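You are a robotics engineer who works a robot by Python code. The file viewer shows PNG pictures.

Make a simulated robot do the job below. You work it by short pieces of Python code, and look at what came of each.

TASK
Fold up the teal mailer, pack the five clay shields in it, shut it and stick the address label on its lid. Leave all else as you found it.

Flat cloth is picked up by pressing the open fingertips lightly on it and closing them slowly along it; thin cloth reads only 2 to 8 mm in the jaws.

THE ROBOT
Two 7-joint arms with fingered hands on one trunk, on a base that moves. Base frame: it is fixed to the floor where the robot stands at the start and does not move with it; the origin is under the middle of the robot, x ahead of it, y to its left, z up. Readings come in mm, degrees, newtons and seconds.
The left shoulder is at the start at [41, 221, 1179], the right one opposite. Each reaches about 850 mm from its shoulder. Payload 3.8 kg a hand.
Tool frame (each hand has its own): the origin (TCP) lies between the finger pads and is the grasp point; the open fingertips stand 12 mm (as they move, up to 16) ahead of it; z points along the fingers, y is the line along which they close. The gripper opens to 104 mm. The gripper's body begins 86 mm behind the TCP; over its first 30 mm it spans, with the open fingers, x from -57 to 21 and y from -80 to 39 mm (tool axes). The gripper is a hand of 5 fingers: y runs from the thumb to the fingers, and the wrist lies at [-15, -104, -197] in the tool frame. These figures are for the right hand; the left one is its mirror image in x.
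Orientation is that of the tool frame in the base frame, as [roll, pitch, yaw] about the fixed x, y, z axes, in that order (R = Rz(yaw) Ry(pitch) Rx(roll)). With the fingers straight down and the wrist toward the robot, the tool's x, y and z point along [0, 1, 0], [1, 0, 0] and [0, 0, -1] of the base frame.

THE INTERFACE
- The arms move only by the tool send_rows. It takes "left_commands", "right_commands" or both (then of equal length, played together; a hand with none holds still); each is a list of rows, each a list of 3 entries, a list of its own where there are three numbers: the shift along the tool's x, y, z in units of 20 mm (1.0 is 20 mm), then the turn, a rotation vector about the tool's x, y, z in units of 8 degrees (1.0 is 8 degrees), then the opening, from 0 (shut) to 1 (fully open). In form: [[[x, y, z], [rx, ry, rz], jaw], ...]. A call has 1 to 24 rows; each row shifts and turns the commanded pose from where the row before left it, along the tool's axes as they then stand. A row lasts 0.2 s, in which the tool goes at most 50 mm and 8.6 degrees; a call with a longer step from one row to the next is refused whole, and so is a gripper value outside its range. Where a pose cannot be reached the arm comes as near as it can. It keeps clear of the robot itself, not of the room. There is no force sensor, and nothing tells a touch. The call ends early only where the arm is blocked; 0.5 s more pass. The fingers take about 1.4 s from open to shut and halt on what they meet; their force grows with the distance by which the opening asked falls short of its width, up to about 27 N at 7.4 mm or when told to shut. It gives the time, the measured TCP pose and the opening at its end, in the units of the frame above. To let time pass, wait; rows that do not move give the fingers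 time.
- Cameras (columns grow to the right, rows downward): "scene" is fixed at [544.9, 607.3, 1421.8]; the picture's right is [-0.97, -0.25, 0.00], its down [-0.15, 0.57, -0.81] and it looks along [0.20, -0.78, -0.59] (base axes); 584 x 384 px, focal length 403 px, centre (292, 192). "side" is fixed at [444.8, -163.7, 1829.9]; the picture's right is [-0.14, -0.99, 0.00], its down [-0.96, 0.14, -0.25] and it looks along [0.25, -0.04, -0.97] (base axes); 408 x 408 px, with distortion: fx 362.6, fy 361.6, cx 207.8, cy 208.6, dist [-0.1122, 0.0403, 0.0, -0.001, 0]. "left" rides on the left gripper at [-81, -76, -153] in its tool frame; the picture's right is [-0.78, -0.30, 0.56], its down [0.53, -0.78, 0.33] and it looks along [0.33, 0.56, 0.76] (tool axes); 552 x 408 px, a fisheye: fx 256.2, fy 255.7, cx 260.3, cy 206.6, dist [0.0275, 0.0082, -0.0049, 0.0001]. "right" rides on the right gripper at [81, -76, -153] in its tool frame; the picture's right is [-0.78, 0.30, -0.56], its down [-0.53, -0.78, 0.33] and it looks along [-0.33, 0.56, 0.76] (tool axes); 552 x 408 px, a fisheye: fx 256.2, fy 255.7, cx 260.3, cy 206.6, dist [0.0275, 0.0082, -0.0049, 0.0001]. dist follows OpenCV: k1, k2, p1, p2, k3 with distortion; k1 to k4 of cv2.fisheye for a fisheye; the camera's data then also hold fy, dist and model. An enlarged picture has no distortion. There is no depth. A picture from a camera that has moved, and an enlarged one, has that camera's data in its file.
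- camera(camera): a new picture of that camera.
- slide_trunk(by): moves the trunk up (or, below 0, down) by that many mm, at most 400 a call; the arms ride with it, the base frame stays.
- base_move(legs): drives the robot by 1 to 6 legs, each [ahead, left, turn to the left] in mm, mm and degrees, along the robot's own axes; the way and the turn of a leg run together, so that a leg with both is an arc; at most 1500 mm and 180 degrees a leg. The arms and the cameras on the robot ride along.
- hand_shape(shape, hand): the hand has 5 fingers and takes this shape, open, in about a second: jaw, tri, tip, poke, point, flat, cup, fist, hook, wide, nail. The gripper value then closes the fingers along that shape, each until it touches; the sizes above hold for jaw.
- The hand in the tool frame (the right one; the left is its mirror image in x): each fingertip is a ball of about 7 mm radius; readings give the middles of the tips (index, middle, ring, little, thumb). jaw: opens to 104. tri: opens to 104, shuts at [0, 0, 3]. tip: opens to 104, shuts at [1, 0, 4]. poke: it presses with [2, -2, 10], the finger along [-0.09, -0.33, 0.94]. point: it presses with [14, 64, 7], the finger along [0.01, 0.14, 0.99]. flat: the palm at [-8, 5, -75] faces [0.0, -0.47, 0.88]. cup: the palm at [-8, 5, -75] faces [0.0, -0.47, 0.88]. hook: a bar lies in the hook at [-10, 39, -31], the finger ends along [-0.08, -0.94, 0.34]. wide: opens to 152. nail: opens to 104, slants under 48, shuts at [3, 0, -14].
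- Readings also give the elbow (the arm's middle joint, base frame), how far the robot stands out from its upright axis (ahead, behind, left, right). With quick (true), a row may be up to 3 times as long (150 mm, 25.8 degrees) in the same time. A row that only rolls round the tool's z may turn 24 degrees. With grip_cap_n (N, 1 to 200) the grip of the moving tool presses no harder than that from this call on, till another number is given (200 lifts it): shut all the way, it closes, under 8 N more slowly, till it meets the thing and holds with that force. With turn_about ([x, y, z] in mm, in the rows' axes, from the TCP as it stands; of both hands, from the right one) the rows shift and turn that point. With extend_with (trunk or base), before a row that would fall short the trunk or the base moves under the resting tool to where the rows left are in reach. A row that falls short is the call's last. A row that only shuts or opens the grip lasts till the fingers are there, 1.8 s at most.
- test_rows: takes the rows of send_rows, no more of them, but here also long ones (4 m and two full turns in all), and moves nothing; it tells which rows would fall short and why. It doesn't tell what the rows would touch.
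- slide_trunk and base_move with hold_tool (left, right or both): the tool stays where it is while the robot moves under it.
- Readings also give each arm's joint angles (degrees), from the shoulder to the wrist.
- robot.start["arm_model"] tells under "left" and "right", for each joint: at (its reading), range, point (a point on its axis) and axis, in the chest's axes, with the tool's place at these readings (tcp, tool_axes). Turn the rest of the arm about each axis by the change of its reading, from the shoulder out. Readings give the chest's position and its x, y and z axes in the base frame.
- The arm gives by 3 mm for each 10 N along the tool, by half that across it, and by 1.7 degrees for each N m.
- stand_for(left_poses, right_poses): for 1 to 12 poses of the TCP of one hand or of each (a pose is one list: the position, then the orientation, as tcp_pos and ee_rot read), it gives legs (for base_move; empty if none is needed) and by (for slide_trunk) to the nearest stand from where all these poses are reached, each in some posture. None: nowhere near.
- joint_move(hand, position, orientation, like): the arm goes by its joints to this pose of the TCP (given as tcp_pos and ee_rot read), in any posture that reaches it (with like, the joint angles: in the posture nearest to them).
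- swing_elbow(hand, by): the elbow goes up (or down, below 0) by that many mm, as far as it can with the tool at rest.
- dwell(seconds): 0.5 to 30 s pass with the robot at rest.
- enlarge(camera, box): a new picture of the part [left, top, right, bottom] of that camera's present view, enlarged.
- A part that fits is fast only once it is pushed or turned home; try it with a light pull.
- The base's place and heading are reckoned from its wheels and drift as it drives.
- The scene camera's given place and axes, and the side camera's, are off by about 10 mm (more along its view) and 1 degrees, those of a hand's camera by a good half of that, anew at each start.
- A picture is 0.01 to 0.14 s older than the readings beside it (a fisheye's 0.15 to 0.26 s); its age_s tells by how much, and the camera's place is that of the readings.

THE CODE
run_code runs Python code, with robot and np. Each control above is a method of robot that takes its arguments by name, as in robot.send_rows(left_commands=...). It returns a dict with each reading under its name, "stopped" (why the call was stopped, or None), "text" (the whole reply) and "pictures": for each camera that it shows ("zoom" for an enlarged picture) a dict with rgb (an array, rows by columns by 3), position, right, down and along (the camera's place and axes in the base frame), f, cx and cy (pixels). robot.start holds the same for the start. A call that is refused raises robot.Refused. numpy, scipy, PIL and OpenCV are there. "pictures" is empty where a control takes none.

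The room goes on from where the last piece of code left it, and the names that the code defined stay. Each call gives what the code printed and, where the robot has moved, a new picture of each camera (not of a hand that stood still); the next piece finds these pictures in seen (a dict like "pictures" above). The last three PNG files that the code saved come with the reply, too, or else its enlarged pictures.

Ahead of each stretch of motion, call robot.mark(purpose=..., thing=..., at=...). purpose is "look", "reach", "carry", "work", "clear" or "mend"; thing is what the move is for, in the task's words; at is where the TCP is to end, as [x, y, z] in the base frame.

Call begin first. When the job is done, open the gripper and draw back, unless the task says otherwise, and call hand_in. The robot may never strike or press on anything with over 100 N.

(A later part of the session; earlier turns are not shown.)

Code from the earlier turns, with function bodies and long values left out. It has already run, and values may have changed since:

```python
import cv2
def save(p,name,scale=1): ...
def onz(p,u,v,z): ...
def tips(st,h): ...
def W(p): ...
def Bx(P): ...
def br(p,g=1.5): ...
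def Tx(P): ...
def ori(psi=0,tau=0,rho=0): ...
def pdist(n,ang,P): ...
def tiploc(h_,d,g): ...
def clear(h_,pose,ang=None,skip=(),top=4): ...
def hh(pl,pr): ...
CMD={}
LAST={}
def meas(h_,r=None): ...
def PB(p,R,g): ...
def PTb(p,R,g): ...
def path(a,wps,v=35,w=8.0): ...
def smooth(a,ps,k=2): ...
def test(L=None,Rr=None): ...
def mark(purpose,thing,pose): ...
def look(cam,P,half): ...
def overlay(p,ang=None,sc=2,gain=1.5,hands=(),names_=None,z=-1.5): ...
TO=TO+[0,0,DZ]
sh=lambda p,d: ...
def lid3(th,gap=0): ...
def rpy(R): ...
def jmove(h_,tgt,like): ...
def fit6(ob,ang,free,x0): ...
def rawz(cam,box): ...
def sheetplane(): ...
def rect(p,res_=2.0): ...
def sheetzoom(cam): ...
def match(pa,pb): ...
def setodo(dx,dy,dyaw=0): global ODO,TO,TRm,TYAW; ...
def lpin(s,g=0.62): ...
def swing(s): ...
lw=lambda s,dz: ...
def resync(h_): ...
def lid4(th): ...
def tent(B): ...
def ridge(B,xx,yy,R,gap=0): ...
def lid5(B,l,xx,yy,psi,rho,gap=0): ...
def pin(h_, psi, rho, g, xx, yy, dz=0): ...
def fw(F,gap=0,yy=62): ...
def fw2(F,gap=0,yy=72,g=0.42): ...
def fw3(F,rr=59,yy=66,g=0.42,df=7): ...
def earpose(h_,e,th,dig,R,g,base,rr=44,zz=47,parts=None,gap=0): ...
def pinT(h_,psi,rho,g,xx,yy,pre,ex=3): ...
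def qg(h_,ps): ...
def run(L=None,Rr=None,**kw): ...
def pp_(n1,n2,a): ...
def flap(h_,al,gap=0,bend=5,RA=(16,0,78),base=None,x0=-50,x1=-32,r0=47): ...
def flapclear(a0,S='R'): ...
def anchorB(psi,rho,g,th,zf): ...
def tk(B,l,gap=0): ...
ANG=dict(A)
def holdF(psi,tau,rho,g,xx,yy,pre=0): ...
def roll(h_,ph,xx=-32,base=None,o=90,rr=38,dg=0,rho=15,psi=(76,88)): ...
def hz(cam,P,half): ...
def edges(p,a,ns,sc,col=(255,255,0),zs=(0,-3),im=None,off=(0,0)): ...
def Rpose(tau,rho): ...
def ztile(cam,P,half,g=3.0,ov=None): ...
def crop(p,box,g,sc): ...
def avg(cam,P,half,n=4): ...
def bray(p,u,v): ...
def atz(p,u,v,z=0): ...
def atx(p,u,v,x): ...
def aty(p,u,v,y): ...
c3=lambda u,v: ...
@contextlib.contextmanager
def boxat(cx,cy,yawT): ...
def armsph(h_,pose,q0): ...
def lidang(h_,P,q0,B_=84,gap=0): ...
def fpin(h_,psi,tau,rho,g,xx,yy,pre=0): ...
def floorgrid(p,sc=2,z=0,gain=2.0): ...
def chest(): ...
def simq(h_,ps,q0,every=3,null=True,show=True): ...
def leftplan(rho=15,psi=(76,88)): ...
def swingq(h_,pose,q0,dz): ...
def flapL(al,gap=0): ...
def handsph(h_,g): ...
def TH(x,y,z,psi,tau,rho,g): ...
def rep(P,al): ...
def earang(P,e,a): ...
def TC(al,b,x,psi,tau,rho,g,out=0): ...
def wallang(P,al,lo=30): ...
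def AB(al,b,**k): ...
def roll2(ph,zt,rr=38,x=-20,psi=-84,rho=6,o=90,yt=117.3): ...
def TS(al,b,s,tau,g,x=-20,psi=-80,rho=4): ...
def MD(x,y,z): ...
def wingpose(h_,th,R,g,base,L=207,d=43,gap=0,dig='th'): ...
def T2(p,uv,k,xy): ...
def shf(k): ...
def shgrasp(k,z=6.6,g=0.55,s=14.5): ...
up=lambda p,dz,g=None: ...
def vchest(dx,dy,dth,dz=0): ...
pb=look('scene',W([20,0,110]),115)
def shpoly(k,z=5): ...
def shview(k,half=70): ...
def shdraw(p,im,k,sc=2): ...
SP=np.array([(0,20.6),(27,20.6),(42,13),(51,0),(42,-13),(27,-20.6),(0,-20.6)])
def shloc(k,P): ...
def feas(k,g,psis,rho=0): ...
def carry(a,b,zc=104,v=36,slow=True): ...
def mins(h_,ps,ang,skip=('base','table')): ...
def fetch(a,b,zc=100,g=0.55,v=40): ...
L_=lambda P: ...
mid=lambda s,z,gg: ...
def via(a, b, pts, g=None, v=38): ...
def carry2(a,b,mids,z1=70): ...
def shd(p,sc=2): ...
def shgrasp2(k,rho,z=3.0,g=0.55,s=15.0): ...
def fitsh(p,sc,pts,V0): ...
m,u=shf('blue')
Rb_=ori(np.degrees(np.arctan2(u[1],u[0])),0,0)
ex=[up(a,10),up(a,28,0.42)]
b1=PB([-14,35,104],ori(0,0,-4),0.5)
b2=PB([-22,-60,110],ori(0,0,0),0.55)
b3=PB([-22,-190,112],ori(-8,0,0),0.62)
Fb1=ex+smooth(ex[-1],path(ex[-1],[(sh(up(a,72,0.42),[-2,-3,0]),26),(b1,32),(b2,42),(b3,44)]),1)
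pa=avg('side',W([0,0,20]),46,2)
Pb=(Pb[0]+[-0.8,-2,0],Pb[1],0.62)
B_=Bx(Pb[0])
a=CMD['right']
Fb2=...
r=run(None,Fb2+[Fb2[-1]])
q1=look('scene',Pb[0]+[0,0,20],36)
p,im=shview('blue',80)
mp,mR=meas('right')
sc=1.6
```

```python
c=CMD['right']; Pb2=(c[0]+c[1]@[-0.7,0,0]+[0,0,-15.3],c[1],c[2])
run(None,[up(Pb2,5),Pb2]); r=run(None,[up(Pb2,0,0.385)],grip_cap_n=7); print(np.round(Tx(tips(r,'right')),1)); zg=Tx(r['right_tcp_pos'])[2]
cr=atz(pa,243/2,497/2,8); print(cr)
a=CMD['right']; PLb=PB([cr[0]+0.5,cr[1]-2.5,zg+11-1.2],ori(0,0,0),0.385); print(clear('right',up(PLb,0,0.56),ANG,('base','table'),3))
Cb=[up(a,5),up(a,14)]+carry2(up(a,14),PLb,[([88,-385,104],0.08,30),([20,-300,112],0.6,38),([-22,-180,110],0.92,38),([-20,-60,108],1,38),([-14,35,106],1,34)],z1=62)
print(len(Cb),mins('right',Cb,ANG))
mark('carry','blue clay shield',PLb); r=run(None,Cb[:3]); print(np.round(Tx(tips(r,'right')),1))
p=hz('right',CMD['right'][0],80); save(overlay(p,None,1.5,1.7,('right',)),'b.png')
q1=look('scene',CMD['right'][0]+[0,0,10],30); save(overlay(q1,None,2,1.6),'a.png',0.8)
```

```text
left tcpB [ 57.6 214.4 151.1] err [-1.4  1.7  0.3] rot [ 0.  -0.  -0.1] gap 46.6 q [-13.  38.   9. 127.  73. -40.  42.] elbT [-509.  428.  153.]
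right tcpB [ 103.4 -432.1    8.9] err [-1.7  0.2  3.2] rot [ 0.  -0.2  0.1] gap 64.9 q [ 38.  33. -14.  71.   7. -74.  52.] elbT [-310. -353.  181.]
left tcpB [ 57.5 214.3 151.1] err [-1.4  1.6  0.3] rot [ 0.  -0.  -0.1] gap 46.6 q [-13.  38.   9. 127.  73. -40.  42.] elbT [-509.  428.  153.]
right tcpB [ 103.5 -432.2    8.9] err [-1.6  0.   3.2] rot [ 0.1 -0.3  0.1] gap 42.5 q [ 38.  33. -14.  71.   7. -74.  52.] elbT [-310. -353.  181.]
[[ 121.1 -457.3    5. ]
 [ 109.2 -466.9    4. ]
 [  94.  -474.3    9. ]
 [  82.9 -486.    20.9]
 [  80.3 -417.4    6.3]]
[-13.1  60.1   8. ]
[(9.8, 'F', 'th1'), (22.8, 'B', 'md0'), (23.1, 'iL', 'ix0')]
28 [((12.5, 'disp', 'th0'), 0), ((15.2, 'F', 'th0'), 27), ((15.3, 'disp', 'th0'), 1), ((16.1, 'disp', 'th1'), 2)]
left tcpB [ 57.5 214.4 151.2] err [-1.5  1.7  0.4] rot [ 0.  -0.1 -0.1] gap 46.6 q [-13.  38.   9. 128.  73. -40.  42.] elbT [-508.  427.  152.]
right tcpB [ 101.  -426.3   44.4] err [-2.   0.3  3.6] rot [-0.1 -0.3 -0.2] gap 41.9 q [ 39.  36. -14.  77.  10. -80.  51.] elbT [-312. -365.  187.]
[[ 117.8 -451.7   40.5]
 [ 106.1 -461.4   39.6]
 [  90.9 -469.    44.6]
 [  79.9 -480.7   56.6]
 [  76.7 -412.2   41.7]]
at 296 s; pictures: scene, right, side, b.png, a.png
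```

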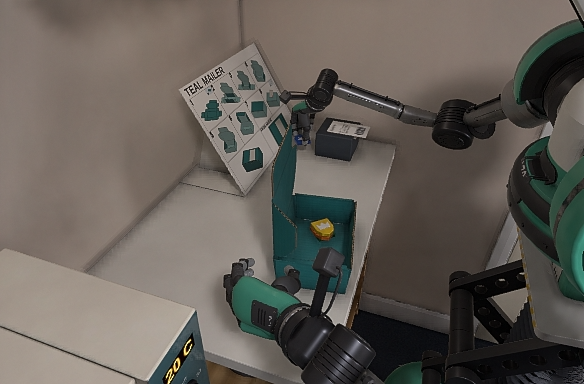

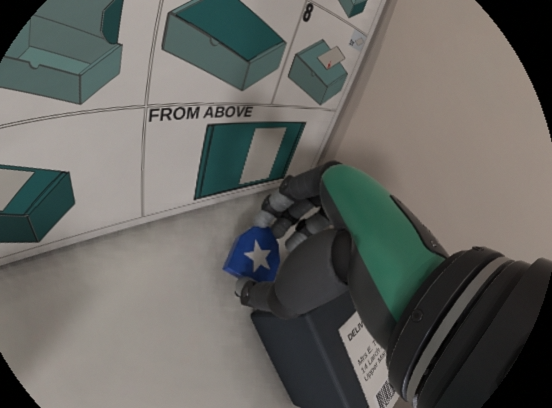

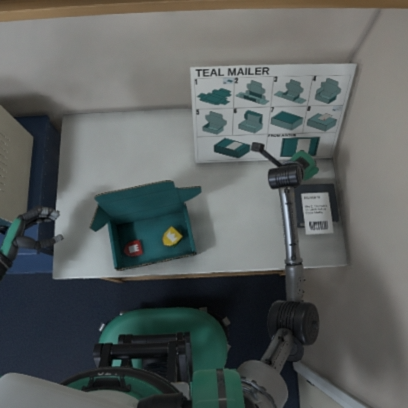

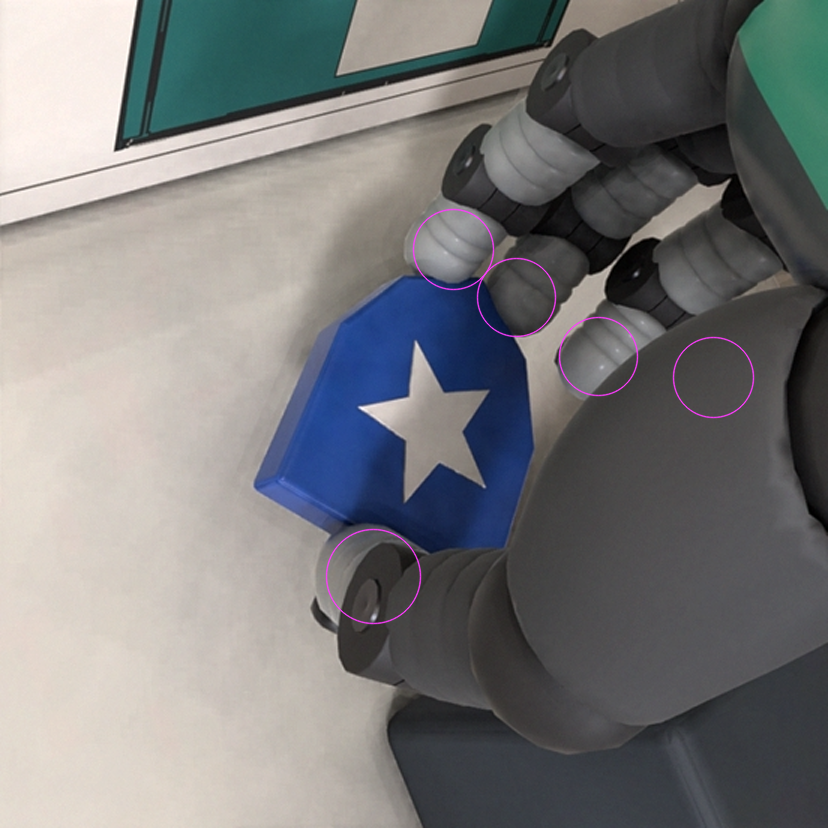

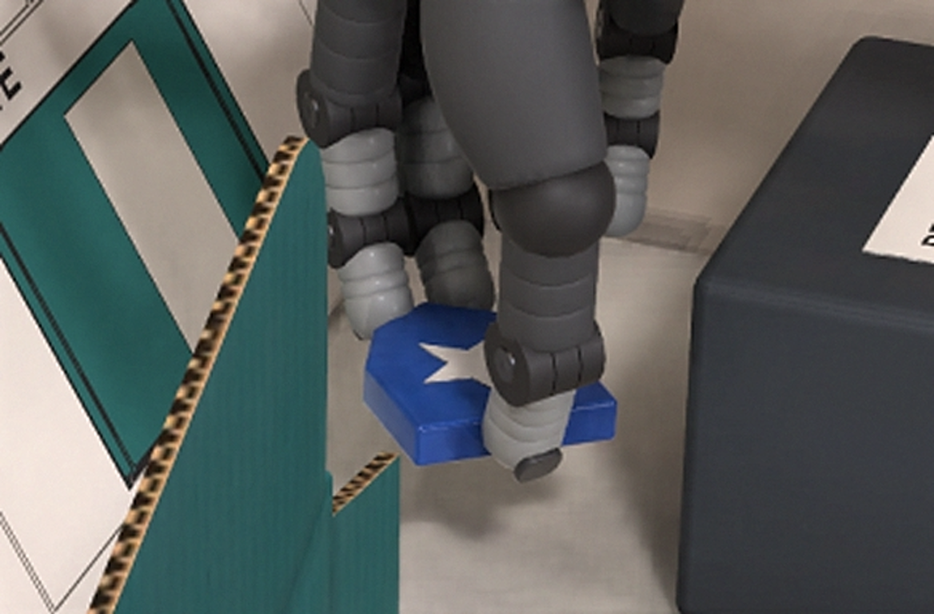

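```python
a=CMD['right']; PLb=PB([-10.5,56.5,18.4],ori(0,0,0),0.385)
ps=via(a,PLb,[([104,-350,46],0.25,32),([40,-270,48],0.7,36),([-15,-205,80],0.95,34),([-20,-150,102],1,34),([-18,-60,102],1,38),([-12,30,101],1,34),([-11,54,74],1,26),([-10.5,56.5,42],1,22)])
Cb=smooth(a,ps,1)+[up(PLb,12),up(PLb,4),PLb]; print(len(Cb),mins('right',Cb,ANG),[np.round(Bx(p[0])).tolist() for p in Cb[5:10]]); assert mins('right',Cb,ANG)[0][0][0]>9
r=run(None,Cb[:7]); p=hz('right',CMD['right'][0],80); save(overlay(p,None,1.5,1.7),'a.png')
if r['right_finger_gap']>41.0:
    r=run(None,Cb[7:]); print(np.round(Bx(tips(r,'right')),1))
    p=hz('right',CMD['right'][0],90); save(overlay(p,None,1.5,1.8,('right',)),'b.png')
```

```text
25 [((16.9, 'F', 'th0'), 24), ((17.1, 'disp', 'lt1'), 0), ((17.2, 'disp', 'lt1'), 2), ((18.1, 'disp', 'lt1'), 1)] [[56.0, -290.0, 48.0], [39.0, -270.0, 51.0], [22.0, -248.0, 59.0], [3.0, -227.0, 69.0], [-11.0, -204.0, 80.0]]
left tcpB [ 57.6 214.3 151. ] err [-1.3  1.6  0.2] rot [-0.1 -0.  -0.1] gap 46.6 q [-13.  38.   9. 128.  73. -40.  42.] elbT [-508.  427.  152.]
right tcpB [  38.6 -270.1   53.9] err [-0.8 -0.5  3.4] rot [-0.  -0.4  0.2] gap 41.2 q [ 16.  44. -11. 112.  28. -76.  32.] elbT [-399. -400.  170.]
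left tcpB [ 57.6 214.3 151. ] err [-1.3  1.6  0.2] rot [-0.1 -0.  -0.1] gap 46.6 q [-13.  38.   9. 127.  73. -40.  42.] elbT [-508.  427.  152.]
right tcpB [-11.3  55.7  20.2] err [-0.8 -0.8  1.8] rot [-0.  -0.  -0.3] gap 42.8 q [ 26.  21. -54. 119.   2. -89.  49.] elbT [-350. -280.  116.]
[[ 17.5  60.2  16.2]
 [ 17.7  45.   17.5]
 [ 12.7  28.6  20.4]
 [ 14.4  12.6  32.4]
 [-39.1  57.2  17.5]]
at 301 s; pictures: scene, right, side, a.png, b.png
```

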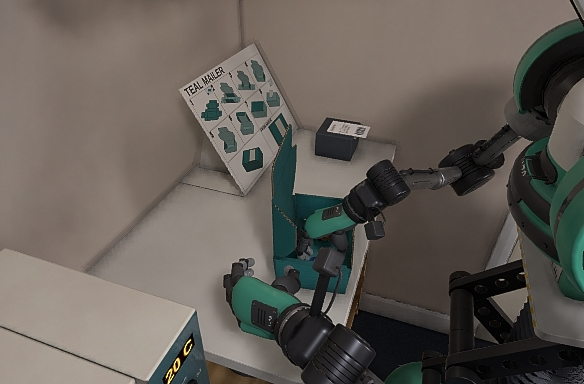

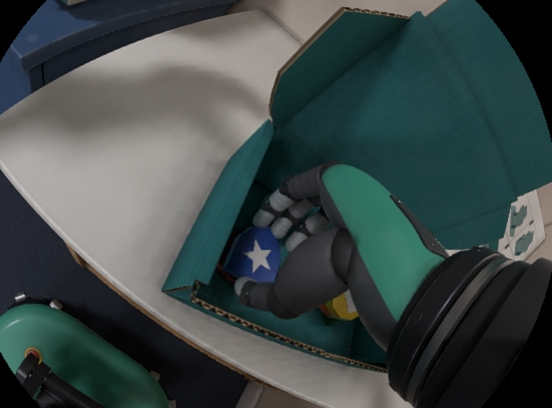

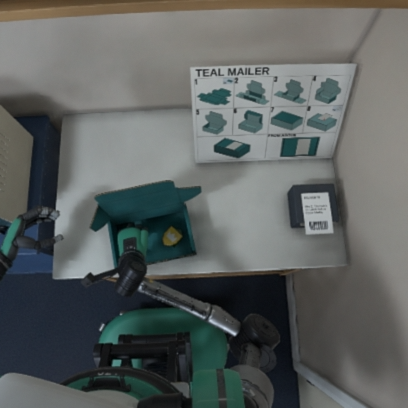

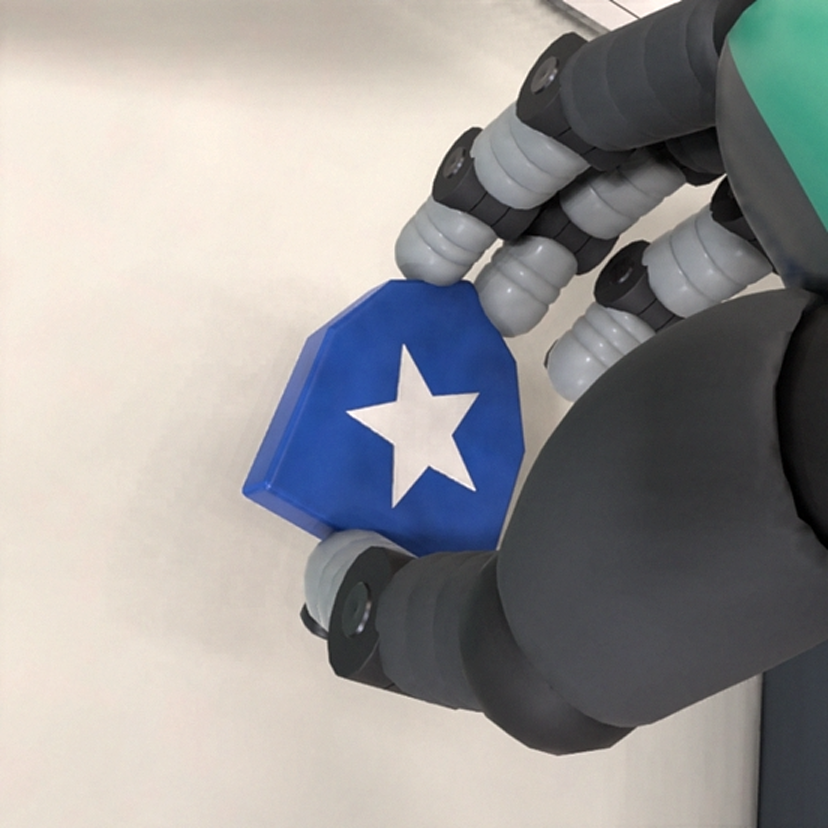

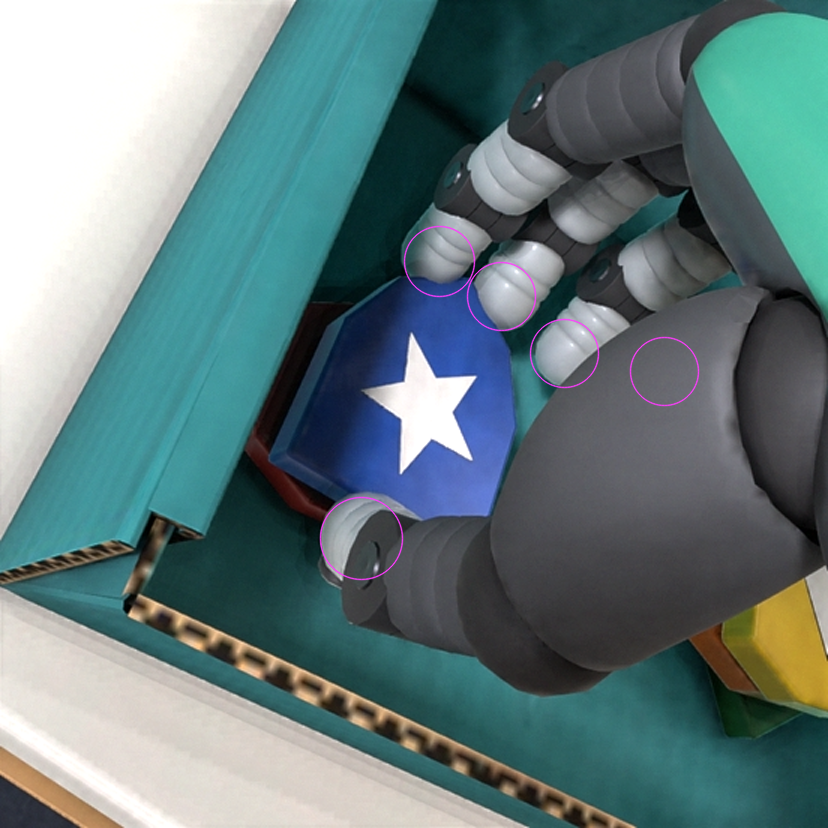

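```python
def bpoly(p,uvs,z): return np.array([atz(p,u/2,v/2,z)[:2] for u,v in uvs])
mp,mR=meas('right'); bl=Bx(mp+np.c_[-3-SP[:,1],SP[:,0]-23,np.zeros(7)]@mR.T)[:,:2]
PILE=[(bpoly(pa,[(576,303),(669,389),(613,453),(565,474),(508,465),(496,413),(510,366)],24),24),(bpoly(pa,[(598,489),(660,420),(668,380),(655,330),(610,328),(520,410)],8),8),(bpoly(pa,[(291,421),(319,545),(240,570),(190,560),(152,522),(167,475),(210,441)],8),8),(bl,16)]
for V,h_ in PILE: print(h_,V.min(0).round(),V.max(0).round())
def piled(h_,P):
    S,N=handsph(h_,P[2]); Q=Bx(P[0]+S[:,:3]@P[1].T); best=(99,None,None)
    for k,(V,hh_) in enumerate(PILE):
        c=V.astype(np.float32); e=np.array([max(0,-cv2.pointPolygonTest(c,(float(a),float(b)),True)) for a,b in Q[:,:2]]); d=np.hypot(e,np.maximum(Q[:,2]-hh_,0))-S[:,3]; i=d.argmin()
        if d[i]<best[0]: best=(round(float(d[i]),1),k,N[i])
    return best
def wd(h_,P,pans,ang=None):
    S,N=handsph(h_,P[2]); Q=Bx(P[0]+S[:,:3]@P[1].T); return min((pdist(n,ang or ANG,Q)-S[:,3]).min() for n in pans)
res=[]
for g in(0.2,0.3,0.4):
  for tau in(-12,-20,-28):
    for yy in(-6,0,6,12):
      for xx in(2,8):
        Ps=[fpin('left',-84,tau,r_,g,xx,yy,0) for r_ in(8,-15)]
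        res.append((min(piled('left',P) for P in Ps),round(min(wd('left',P,('F','B','iL','iR')) for P in Ps),1),g,tau,xx,yy))
for r_ in sorted(res,key=lambda r:-r[0][0])[:14]: print(r_)
```

```text
24 [-30. -81.] [ 24. -26.]
8 [-34. -81.] [ 17. -32.]
8 [-36.  39.] [ 8. 90.]
16 [-34.  32.] [17. 73.]
((4.5, 3, 'th2'), np.float64(4.1), 0.4, -20, 2, 12)
((4.5, 3, 'th2'), np.float64(-1.7), 0.4, -20, 8, 12)
((1.1, 3, 'th2'), np.float64(3.7), 0.3, -20, 2, 12)
((1.1, 3, 'th2'), np.float64(-2.2), 0.3, -20, 8, 12)
((0.9, 0, 'ix1'), np.float64(3.5), 0.4, -28, 2, 12)
((0.7, 0, 'ix1'), np.float64(-2.4), 0.4, -28, 8, 12)
((0.6, 0, 'ix1'), np.float64(4.1), 0.4, -20, 2, 6)
((0.5, 0, 'ix1'), np.float64(-1.7), 0.4, -20, 8, 6)
((-1.2, 0, 'ix1'), np.float64(2.6), 0.3, -28, 2, 12)
((-1.3, 0, 'ix1'), np.float64(-2.7), 0.3, -28, 8, 12)
((-1.4, 0, 'ix1'), np.float64(3.7), 0.3, -20, 2, 6)
((-1.5, 0, 'ix1'), np.float64(-2.2), 0.3, -20, 8, 6)
((-2.3, 3, 'th2'), np.float64(3.5), 0.2, -20, 2, 12)
((-2.3, 3, 'th2'), np.float64(-2.4), 0.2, -20, 8, 12)
at 301 s; pictures: none, as the robot has not moved
```

```python
res=[]
for g in(0.4,0.5,0.6):
  for tau in(-15,-19,-23):
    for yy in(12,16,20):
      for psi in(-72,-84,-96):
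        xx=-1
        Ps=[fpin('left',psi,tau,r_,g,xx,yy,0) for r_ in(6,-16)]
        a_=min(piled('left',P) for P in Ps); b_=round(min(wd('left',P,('F','B','iL','iR')) for P in Ps),1)
        res.append((min(a_[0],b_),a_,b_,g,tau,yy,psi))
for r_ in sorted(res,key=lambda r:-r[0])[:12]: print(r_)
```

```text
(np.float64(8.5), (9.7, 0, 'md1'), np.float64(8.5), 0.6, -19, 12, -96)
(7.9, (7.9, 3, 'th2'), np.float64(8.2), 0.6, -15, 16, -72)
(7.6, (7.6, 3, 'ix2'), np.float64(10.4), 0.5, -23, 16, -96)
(7.5, (7.5, 3, 'ix2'), np.float64(9.8), 0.5, -19, 16, -96)
(7.5, (7.5, 0, 'md1'), np.float64(9.9), 0.6, -23, 12, -96)
(np.float64(7.3), (9.0, 3, 'th2'), np.float64(7.3), 0.6, -15, 12, -84)
(6.9, (6.9, 3, 'th2'), np.float64(9.8), 0.5, -19, 12, -96)
(np.float64(6.9), (11.0, 3, 'th2'), np.float64(6.9), 0.6, -15, 12, -96)
(np.float64(6.8), (10.3, 0, 'ix1'), np.float64(6.8), 0.6, -19, 12, -84)
(np.float64(6.7), (10.2, 0, 'ix1'), np.float64(6.7), 0.6, -19, 16, -72)
(6.6, (6.6, 0, 'ix1'), np.float64(6.7), 0.6, -19, 12, -72)
(np.float64(6.5), (7.6, 3, 'ix2'), np.float64(6.5), 0.6, -23, 16, -96)
at 301 s; pictures: none, as the robot has not moved
```

```python
PSI,TAU,GL,XX,YY=-90,-18,0.55,-2,13.5
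qL=LAST['r']['left_joint angles']
def lidang2(h_,P,q0,B_=84):
    S,N=handsph(h_,P[2]); A_,q,e1,e2=armsph(h_,P,q0); k=[i for i,n in enumerate(N) if n!='wrist']
    Pb=Bx(np.vstack([P[0]+S[k,:3]@P[1].T,A_[:,:3]])); rr=np.r_[S[k,3],A_[:,3]]; N=[N[i] for i in k]+['house']*3+['fore']*11; pn=('lid','tk','wL','wR'); last=None
    for l in np.arange(-30,40,1.):
        a=dict(ANG,B=B_,lid=l); D=np.array([pdist(n,a,Pb)-rr for n in pn]); i,j=np.unravel_index(D.argmin(),D.shape)
        if D.min()<0: return l-1,pn[i],N[j],np.round(Pb[j]),np.round(q),round(e1)
    return 40,np.round(q)
for rho in(10,5,0,-5,-8,-11,-14):
    P=fpin('left',PSI,TAU,rho,GL,XX,YY,0); print(rho,np.round(Bx(P[0])),lidang2('left',P,[50,25,-55,90,70,-70,-10]),piled('left',P),clear('left',P,ANG,('base','table','lid','tk'),2),[round(Bx(P[0]+P[1]@tiploc('left',d,GL))[2]) for d in('ix','md','rg','lt','th')])
P=fpin('right',81,-12,17.5,0.4,4.5,-18,0); print('earlier R brace, seen -0.8:',lidang2('right',P,[69,6,-45,33,71,-94,-71]))
```

```text
10 [-15.  46.  22.] (np.float64(26.0), 'tk', 'house', array([-21.,  86., 243.]), array([ 61.,  29., -76., 108.,  52., -75.,  -7.]), 0) (9.4, 3, 'th2') [(12.5, 'iL', 'th2'), (16.3, 'eFL', 'th2')] [7, 9, 15, 33, 30]
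5 [-14.  46.  21.] (np.float64(19.0), 'tk', 'house', array([ -1.,  87., 242.]), array([ 62.,  28., -75., 105.,  59., -75., -10.]), 0) (9.2, 3, 'th2') [(12.5, 'iL', 'th2'), (16.3, 'eFL', 'th2')] [7, 8, 13, 29, 30]
0 [-13.  46.  22.] (np.float64(13.0), 'tk', 'house', array([ 20.,  88., 240.]), array([ 63.,  27., -75., 101.,  65., -75., -12.]), 0) (9.6, 3, 'th2') [(12.5, 'iL', 'th2'), (16.3, 'eFL', 'th2')] [8, 7, 11, 26, 31]
-5 [-12.  46.  23.] (np.float64(7.0), 'tk', 'house', array([ 40.,  89., 237.]), array([ 64.,  26., -74.,  96.,  71., -76., -15.]), 0) (10.4, 3, 'th2') [(12.5, 'iL', 'th2'), (16.3, 'eFL', 'th2')] [9, 7, 9, 23, 32]
-8 [-11.  46.  23.] (np.float64(3.0), 'tk', 'house', array([ 51.,  89., 235.]), array([ 64.,  26., -74.,  94.,  75., -77., -17.]), 0) (10.8, 3, 'th2') [(12.5, 'iL', 'th2'), (16.3, 'eFL', 'th2')] [10, 7, 8, 21, 32]
-11 [-10.  46.  24.] (np.float64(-1.0), 'tk', 'house', array([ 63.,  90., 232.]), array([ 65.,  25., -74.,  91.,  78., -78., -19.]), 0) (11.1, 3, 'th2') [(12.5, 'iL', 'th2'), (14.7, 'B', 'lt0')] [11, 7, 7, 20, 32]
-14 [-9. 46. 25.] (np.float64(-5.0), 'tk', 'house', array([ 75.,  90., 228.]), array([ 65.,  24., -74.,  88.,  82., -78., -20.]), 0) (11.8, 3, 'ix2') [(10.4, 'wL', 'wrist'), (11.2, 'B', 'lt0')] [13, 8, 7, 18, 33]
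earlier R brace, seen -0.8: (np.float64(-31.0), 'lid', 'lt0', array([ 64., -15.,  69.]), array([ 59.,  34., -63.,  85.,  89., -86., -44.]), 0)
at 301 s; pictures: none, as the robot has not moved
```

```python
RW=ori(-3,0,66); a=CMD['right']; rel=up(a,0.3,0.56)
WR=[wingpose('right',th,RW,0.45,ANG,L=207,d=43,gap=g_) for th,g_ in((1,5),(18,0),(37,0),(56,0),(75,0),(95,0),(114,0))]
print([np.round(Bx(w[0][0])).tolist() for w in WR])
w0=WR[0][0]; B0=Bx(w0[0])
ps=via(rel,w0,[([-11,52,84],0,26),([-18,15,108],0.03,36),([-20,-100,118],0.3,42),([20,-195,132],0.75,40),([B0[0]-5,-196,B0[2]],1,36),([B0[0]+3,-168,B0[2]],1,28)])
Rp=smooth(rel,ps,1)+[w0]; Rp=[(p[0],p[1],0.56 if i<5 else 0.45) for i,p in enumerate(Rp)]
print(len(Rp),mins('right',Rp,ANG),min(piled('right',p) for p in Rp[1:])); o=simq('right',Rp+[w[0] for w in WR[1:]],LAST['r']['right_joint angles'],4)
a=CMD['left']; Pin0=fpin('left',PSI,TAU,6,GL,XX,YY,0); Bp=Bx(Pin0[0])
hov=sh(Pin0,[-6,-1,88])
ps=via(a,hov,[([5,205,160],0.2,30),([-25,140,150],0.6,30),([-24,70,128],0.95,30),(Bx(hov[0]),1,30)])
ps=[(p[0],p[1],0.45 if i<4 else GL) for i,p in enumerate(ps)]
Lp=smooth(a,ps+path(ps[-1],[(sh(Pin0,[-1,0,45]),24),(sh(Pin0,[0,0,22]),23)]),1)+[sh(Pin0,[0,0,8])]
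print(len(Lp),mins('left',Lp,ANG),min(piled('left',p) for p in Lp)); o=simq('left',Lp,LAST['r']['left_joint angles'],3)
for k in(5,7,9): print(k,min(hh(l_,Rp[min(i+k,len(Rp)-1)]) for i,l_ in enumerate(Lp)))
test(Lp,None); test(None,Rp)
```

```text
[[124.0, -145.0, 139.0], [102.0, -146.0, 139.0], [88.0, -142.0, 140.0], [76.0, -133.0, 140.0], [68.0, -121.0, 140.0], [64.0, -107.0, 141.0], [65.0, -92.0, 141.0]]
18 [((5.0, 'wR', 'th2'), 17), ((13.2, 'wR', 'th2'), 16), ((13.3, 'F', 'th1'), 0), ((15.2, 'F', 'th2'), 1)] (37.0, 3, 'md2')
0 [-11.  55.  40.] [ 29.  21. -53. 121.   4. -91.  48.] dq 3 e 0 elb [-340. -280.  123.]
4 [-17.  10. 106.] [ 39.  34. -50. 131.  22. -94.  55.] dq 7 e 0 elb [-311. -342.  171.]
8 [ -10. -124.  122.] [ 22.  72. -27. 127.  67. -47.  45.] dq 13 e 0 elb [-412. -474.  286.]
12 [  53. -195.  134.] [ 19.  57. -14.  96. 108. -52.   9.] dq 10 e 0 elb [-400. -441.  222.]
16 [ 127. -168.  139.] [ 32.  35. -11.  78.  99. -62.   8.] dq 3 e 0 elb [-332. -363.  171.]
20 [  76. -133.  140.] [ 19.  35.  -4.  95.  94. -60.  16.] dq 4 e 0 elb [-383. -365.  148.]
23 [ 65. -92. 141.] [ 15.  33.  -6. 103.  88. -57.  21.] dq 2 e 0 elb [-396. -356.  137.]
24 [((-9.1, 'wL', 'lt2'), 11), ((-8.8, 'wL', 'rg1'), 10), ((-5.8, 'wL', 'md1'), 9), ((-1.0, 'wL', 'lt0'), 12)] (11.8, 3, 'ix2')
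0 [ 45. 211. 153.] [-13.  40.   9. 128.  75. -42.  37.] dq 5 e 0 elb [-506.  436.  159.]
3 [  7. 203. 159.] [-12.  46.  11. 132.  80. -50.  26.] dq 3 e 0 elb [-498.  456.  177.]
6 [ -8. 177. 156.] [  2.  54.  -2. 132.  80. -56.  19.] dq 6 e 0 elb [-445.  477.  200.]
9 [-21. 149. 151.] [ 24.  55. -22. 130.  77. -64.  14.] dq 7 e 0 elb [-383.  476.  216.]
12 [-25. 117. 143.] [ 46.  49. -43. 126.  73. -74.   8.] dq 7 e 0 elb [-312.  449.  230.]
15 [-24.  82. 132.] [ 66.  40. -64. 119.  71. -79.   1.] dq 7 e 0 elb [-247.  408.  265.]
18 [-20.  48. 106.] [ 77.  31. -79. 112.  70. -77.  -2.] dq 4 e 0 elb [-210.  368.  294.]
21 [-15.  46.  55.] [ 74.  30. -84. 108.  66. -71.  -4.] dq 1 e 0 elb [-213.  364.  280.]
23 [-15.  46.  30.] [ 72.  30. -85. 106.  63. -70.  -5.] dq 2 e 0 elb [-217.  362.  267.]
5 (138.1, 'rg0', 'th2')
7 (138.1, 'rg0', 'th2')
9 (138.1, 'rg0', 'th2')
left 24 every row is in reach
left fingertips at the last pose, as now bent (base frame): [[614.0, -24.0, 821.0], [631.0, -24.0, 823.0], [647.0, -23.0, 828.0], [661.0, -28.0, 841.0], [614.0, 34.0, 842.0]]
right 18 every row is in reach
right fingertips at the last pose, as now bent (base frame): [[799.0, -173.0, 949.0], [799.0, -181.0, 934.0], [794.0, -190.0, 920.0], [796.0, -207.0, 912.0], [742.0, -177.0, 945.0]]
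at 301 s; pictures: scene, side
```

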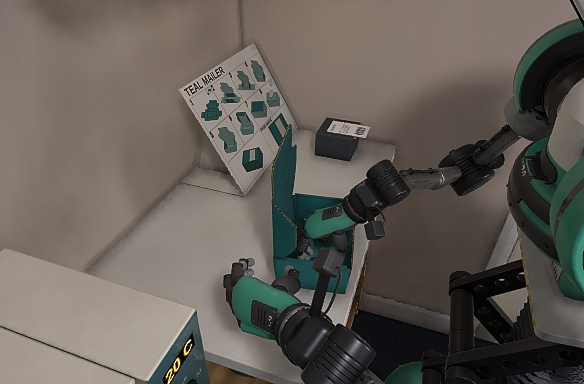

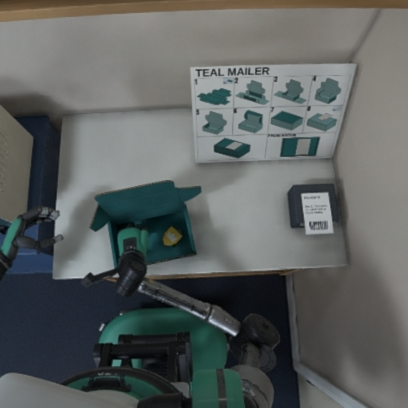

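```python
a=CMD['left']
ps=via(a,hov,[([-5,205,160],0.2,30),([-52,145,150],0.58,30),([-46,80,130],0.92,30),(Bx(hov[0]),1,30)])
ps=[(p[0],p[1],0.45 if i<4 else GL) for i,p in enumerate(ps)]
Lp=smooth(a,ps+path(ps[-1],[(sh(Pin0,[-1,0,45]),24),(sh(Pin0,[0,0,22]),23)]),1)+[sh(Pin0,[0,0,8])]
m_=mins('left',Lp,ANG); print(len(Lp),m_); assert m_[0][0][0]>9
o=simq('left',Lp,LAST['r']['left_joint angles'],6); assert max(x[2] for x in o)<2
mark('clear','blue clay shield',Rp[4]); run(None,[rel,rel]+Rp[:5])
mark('reach','teal mailer: right lid wing, and floor to hold it',w0); r=run(Lp,Rp[5:-1]+[sh(w0,[3,0,0])])
print(np.round(Bx(tips(r,'left')),1)); print(np.round(Bx(tips(r,'right')),1))
pa=look('side',W([20,-20,60]),70); save(overlay(pa,ANG,2,1.9,('right',),names_=['F','lid','wR','tk']),'a.png')
pb=look('scene',W([20,0,100]),110); save(overlay(pb,ANG,2,1.6,('left',),names_=['F','lid','wL','tk']),'b.png')
p=hz('left',W([0,40,10]),100); save(overlay(p,None,1.5,2,('left',)),'c.png')
```

```text
23 [((7.3, 'wL', 'lt1'), 10), ((7.7, 'wL', 'lt1'), 11), ((8.7, 'wL', 'rg1'), 9), ((12.5, 'iL', 'th2'), 20)]
Traceback (most recent call last):
  File "code247", line 5, in <module>
    m_=mins('left',Lp,ANG); print(len(Lp),m_); assert m_[0][0][0]>9
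                                                      ^^^^^^^^^^^^^
AssertionError
at 301 s; pictures: none, as the robot has not moved
```

```python
ps=via(a,hov,[([-12,205,160],0.2,30),([-62,145,150],0.58,30),([-52,80,130],0.92,30),(Bx(hov[0]),1,30)])
ps=[(p[0],p[1],0.45 if i<4 else GL) for i,p in enumerate(ps)]
Lp=smooth(a,ps+path(ps[-1],[(sh(Pin0,[-1,0,45]),24),(sh(Pin0,[0,0,22]),23)]),1)+[sh(Pin0,[0,0,8])]
m_=mins('left',Lp,ANG); print(len(Lp),m_); assert m_[0][0][0]>9
o=simq('left',Lp,LAST['r']['left_joint angles'],6); assert max(x[2] for x in o)<2
mark('clear','blue clay shield',Rp[4]); run(None,[rel,rel]+Rp[:5])
mark('reach','teal mailer: right lid wing, and floor to hold it',w0); r=run(Lp,Rp[5:-1]+[sh(w0,[3,0,0])])
print(np.round(Bx(tips(r,'left')),1)); print(np.round(Bx(tips(r,'right')),1))
pa=look('side',W([20,-20,60]),70); save(overlay(pa,ANG,2,1.9,('right',),names_=['F','lid','wR','tk']),'a.png')
pb=look('scene',W([20,0,100]),110); save(overlay(pb,ANG,2,1.6,('left',),names_=['F','lid','wL','tk']),'b.png')
p=hz('left',W([0,40,10]),100); save(overlay(p,None,1.5,2,('left',)),'c.png')
```

```text
23 [((12.5, 'iL', 'th2'), 20), ((12.5, 'iL', 'th2'), 21), ((12.5, 'iL', 'th2'), 22), ((15.1, 'iL', 'th2'), 19)]
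0 [ 41. 211. 153.] [-14.  40.  10. 129.  75. -42.  37.] dq 5 e 0 elb [-510.  435.  159.]
6 [-37. 175. 155.] [ -4.  54.   2. 137.  78. -56.  19.] dq 6 e 0 elb [-463.  480.  202.]
12 [-57. 112. 140.] [ 46.  49. -46. 132.  70. -76.  10.] dq 8 e 0 elb [-312.  449.  231.]
18 [-18.  45.  88.] [ 76.  30. -81. 110.  68. -76.  -3.] dq 3 e 0 elb [-210.  364.  288.]
22 [-15.  46.  30.] [ 71.  30. -84. 106.  63. -70.  -5.] dq 2 e 0 elb [-218.  361.  266.]
left tcpB [ 57.7 214.5 150.9] err [-1.3  1.8  0.1] rot [-0.1 -0.  -0.1] gap 46.6 q [-13.  38.   9. 127.  73. -40.  42.] elbT [-508.  427.  152.]
right tcpB [-19.2  11.3 108.2] err [-1.9  1.2  2.4] rot [-0.  -0.3 -0.1] gap 56.9 q [ 28.  24. -41. 132.  13. -98.  43.] elbT [-343. -302.  131.]
left tcpB [-17.3  47.5  32.1] err [-2.8  1.5  2.6] rot [-0.2 -0.   0.1] gap 55.7 q [ 51.  25. -63. 108.  51. -84. -14.] elbT [-258.  342.  190.]
right tcpB [ 123.7 -146.6  140.6] err [-2.8 -1.3  2. ] rot [-0.2  0.1 -0.1] gap 47.1 q [ 29.  24.   0.  83.  84. -69.  12.] elbT [-331. -317.  143.]
[[-21.3  13.7  16.9]
 [ -5.2  15.2  19. ]
 [ 12.5  13.8  23.1]
 [ 24.8   8.5  36.6]
 [-18.3  83.4  40.7]]
[[ 154.2 -142.   144.3]
 [ 154.2 -148.8  129.2]
 [ 154.3 -160.7  114.8]
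 [ 155.3 -177.2  106.6]
 [  93.1 -142.3  139.1]]
at 310 s; pictures: scene, right, left, side, a.png, b.png, c.png
```

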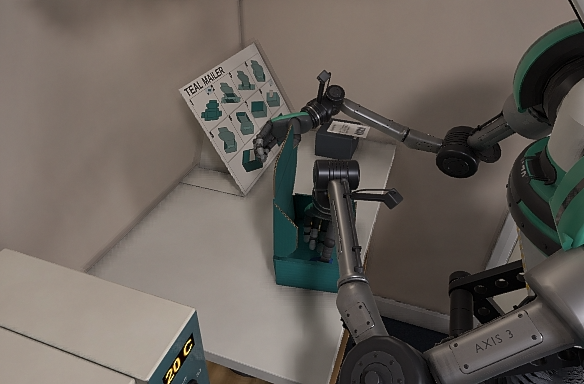

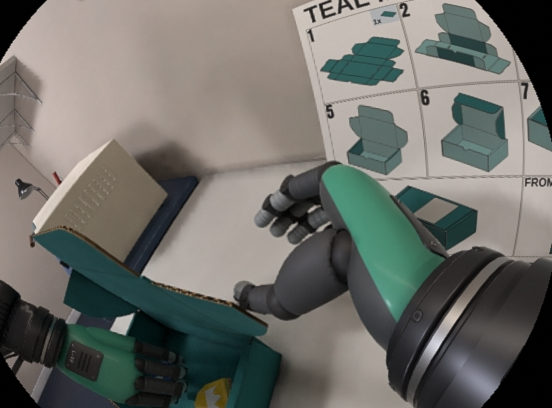

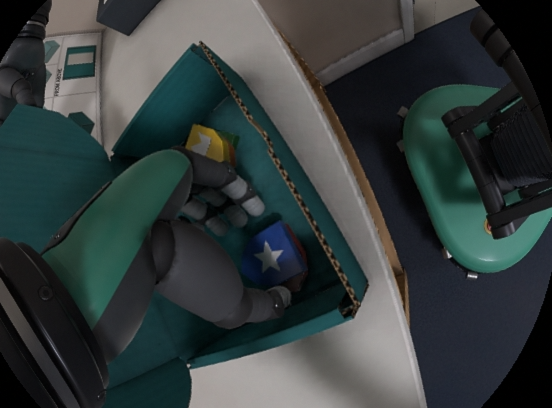

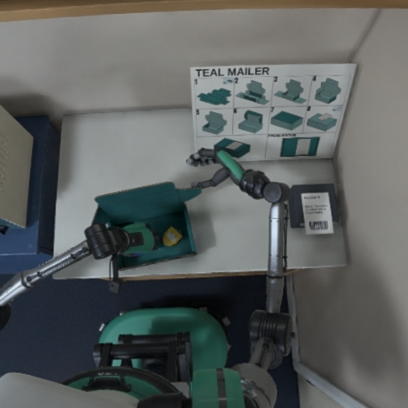

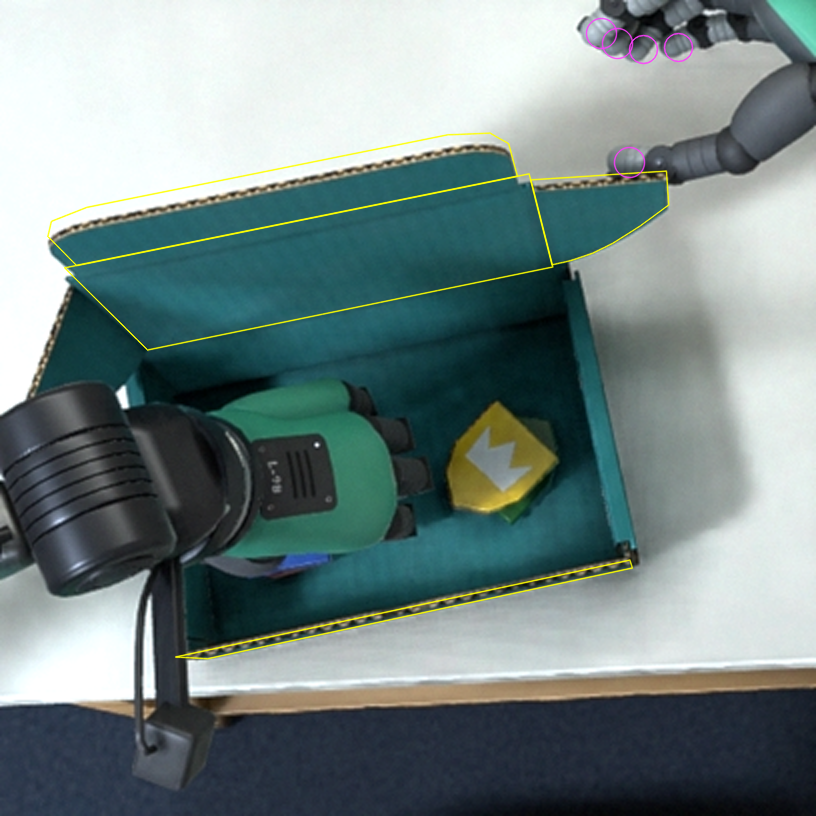

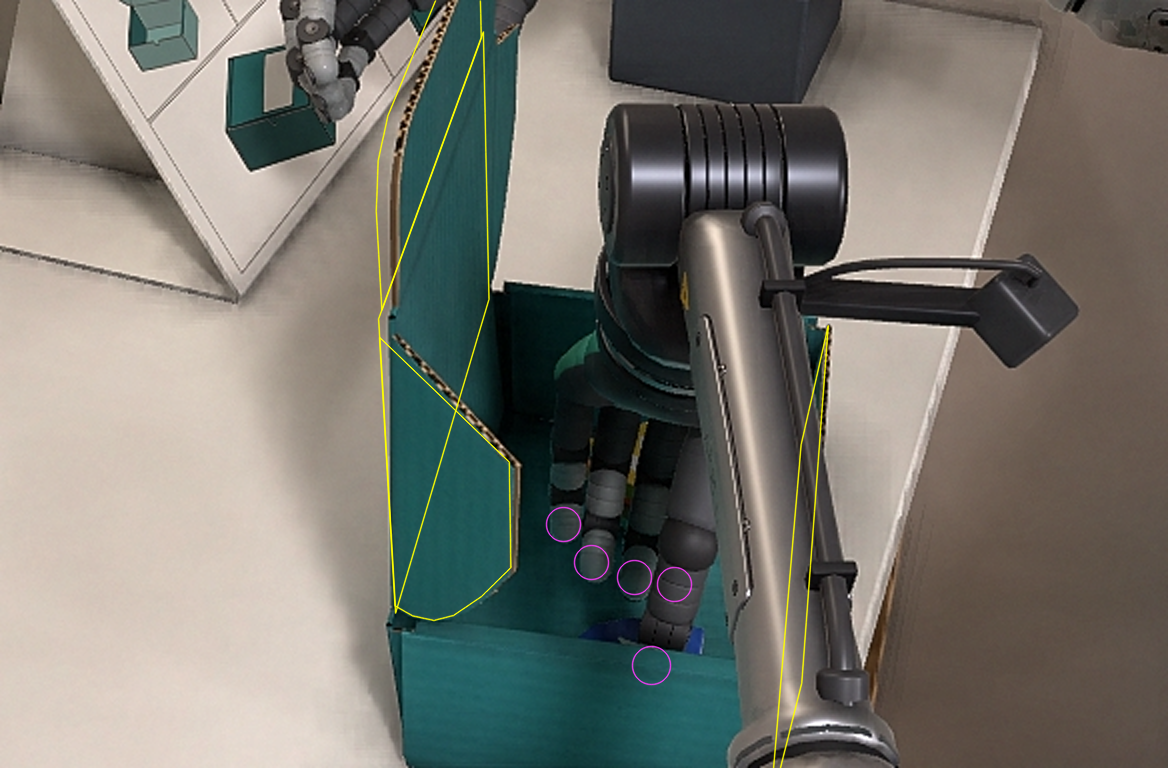

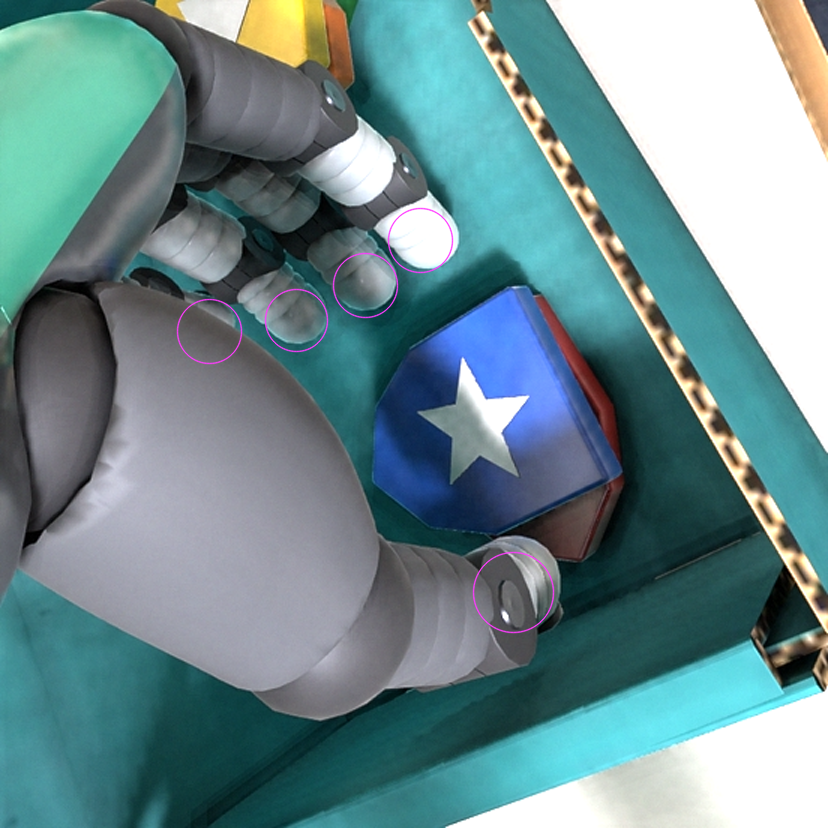

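```python
ANG['lid']=5.0
cL=np.array([2.2,-1.5,0]); cR=np.array([2.5,1.3,-2])
pin=[sh(fpin('left',PSI,TAU,r_,GL,XX,YY,pre),cL) for r_,pre in((6,-1),(5,5),(1,7),(-3,7.5),(-6.5,7.5))]
WR=[wingpose('right',th,RW,0.45,ANG,L=207,d=43,gap=g_) for th,g_ in((3,0),(18,0),(37,0),(56,0),(75,0),(95,0),(113,0))]
for w in WR: print(round(w[1]['wR']),clear('right',w[0],w[1],('base','table','wR'),2),hh(pin[-1],w[0]))
Rf=path(CMD['right'],[(sh(w[0],cR),9) for w in WR])
mark('work','teal mailer: hold it down and brace the lid',pin[-1]); r=run(pin,None); print(np.round(Bx(tips(r,'left')),1))
e=(meas('left')[0]-CMD['left'][0])[2]; assert 3.5<e<11
mark('work','teal mailer: fold the right lid wing',Rf[-1]); r=run(None,Rf); ANG['wR']=112
pa=look('side',W([20,-20,60]),70); save(overlay(pa,ANG,2,1.9,('right',),names_=['F','lid','wR','tk']),'a.png')
pb=look('scene',W([20,0,130]),110); save(overlay(pb,ANG,2,1.6,('left',),names_=['F','lid','wL','tk']),'b.png')
p=hz('right',W([50,-95,140]),110); save(overlay(p,ANG,1.5,2,('right',),names_=['lid','wR']),'c.png')
```

```text
3 [(36.0, 'lid', 'th2'), (67.3, 'tk', 'th2')] (134.3, 'palm', 'th2')
18 [(35.3, 'lid', 'th2'), (66.9, 'tk', 'th2')] (129.6, 'palm', 'th2')
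37 [(35.3, 'lid', 'th2'), (66.6, 'tk', 'th2')] (122.5, 'palm', 'th2')
56 [(35.0, 'lid', 'ix2'), (61.2, 'tk', 'ix2')] (113.0, 'palm', 'th2')
75 [(20.8, 'lid', 'ix2'), (52.4, 'tk', 'ix2')] (101.5, 'palm', 'th2')
95 [(9.8, 'lid', 'ix2'), (45.2, 'tk', 'ix2')] (88.4, 'palm', 'th2')
113 [(9.8, 'lid', 'ix2'), (41.0, 'tk', 'ix1')] (76.8, 'palm', 'th2')
left tcpB [-12.6  43.8  20.6] err [-3.5 -0.7  5. ] rot [-0.8 -0.5 -0.2] gap 56.4 q [ 52.  22. -60.  96.  62. -86. -20.] elbT [-249.  323.  189.]
right tcpB [ 123.5 -146.8  140.5] err [-3.  -1.4  1.9] rot [-0.2  0.1 -0.2] gap 47.1 q [ 29.  24.   0.  83.  84. -69.  12.] elbT [-331. -317.  143.]
[[-19.8   9.8   6.9]
 [ -3.8  11.1   6.7]
 [ 14.2  10.3   6.3]
 [ 29.4   4.5  16.7]
 [-11.5  79.7  28.9]]
left tcpB [-13.8  44.6  20.5] err [-4.8  0.1  4.9] rot [-0.7 -0.3 -0.3] gap 56.0 q [ 52.  22. -60.  96.  63. -86. -20.] elbT [-251.  324.  189.]
right tcpB [ 62.4 -91.8 141.8] err [-3.4 -0.   3.8] rot [-0.2 -0.  -0.1] gap 48.9 q [ 15.  24.   1. 103.  80. -66.  20.] elbT [-395. -317.  113.]
at 315 s; pictures: scene, right, left, side, a.png, b.png, c.png
```

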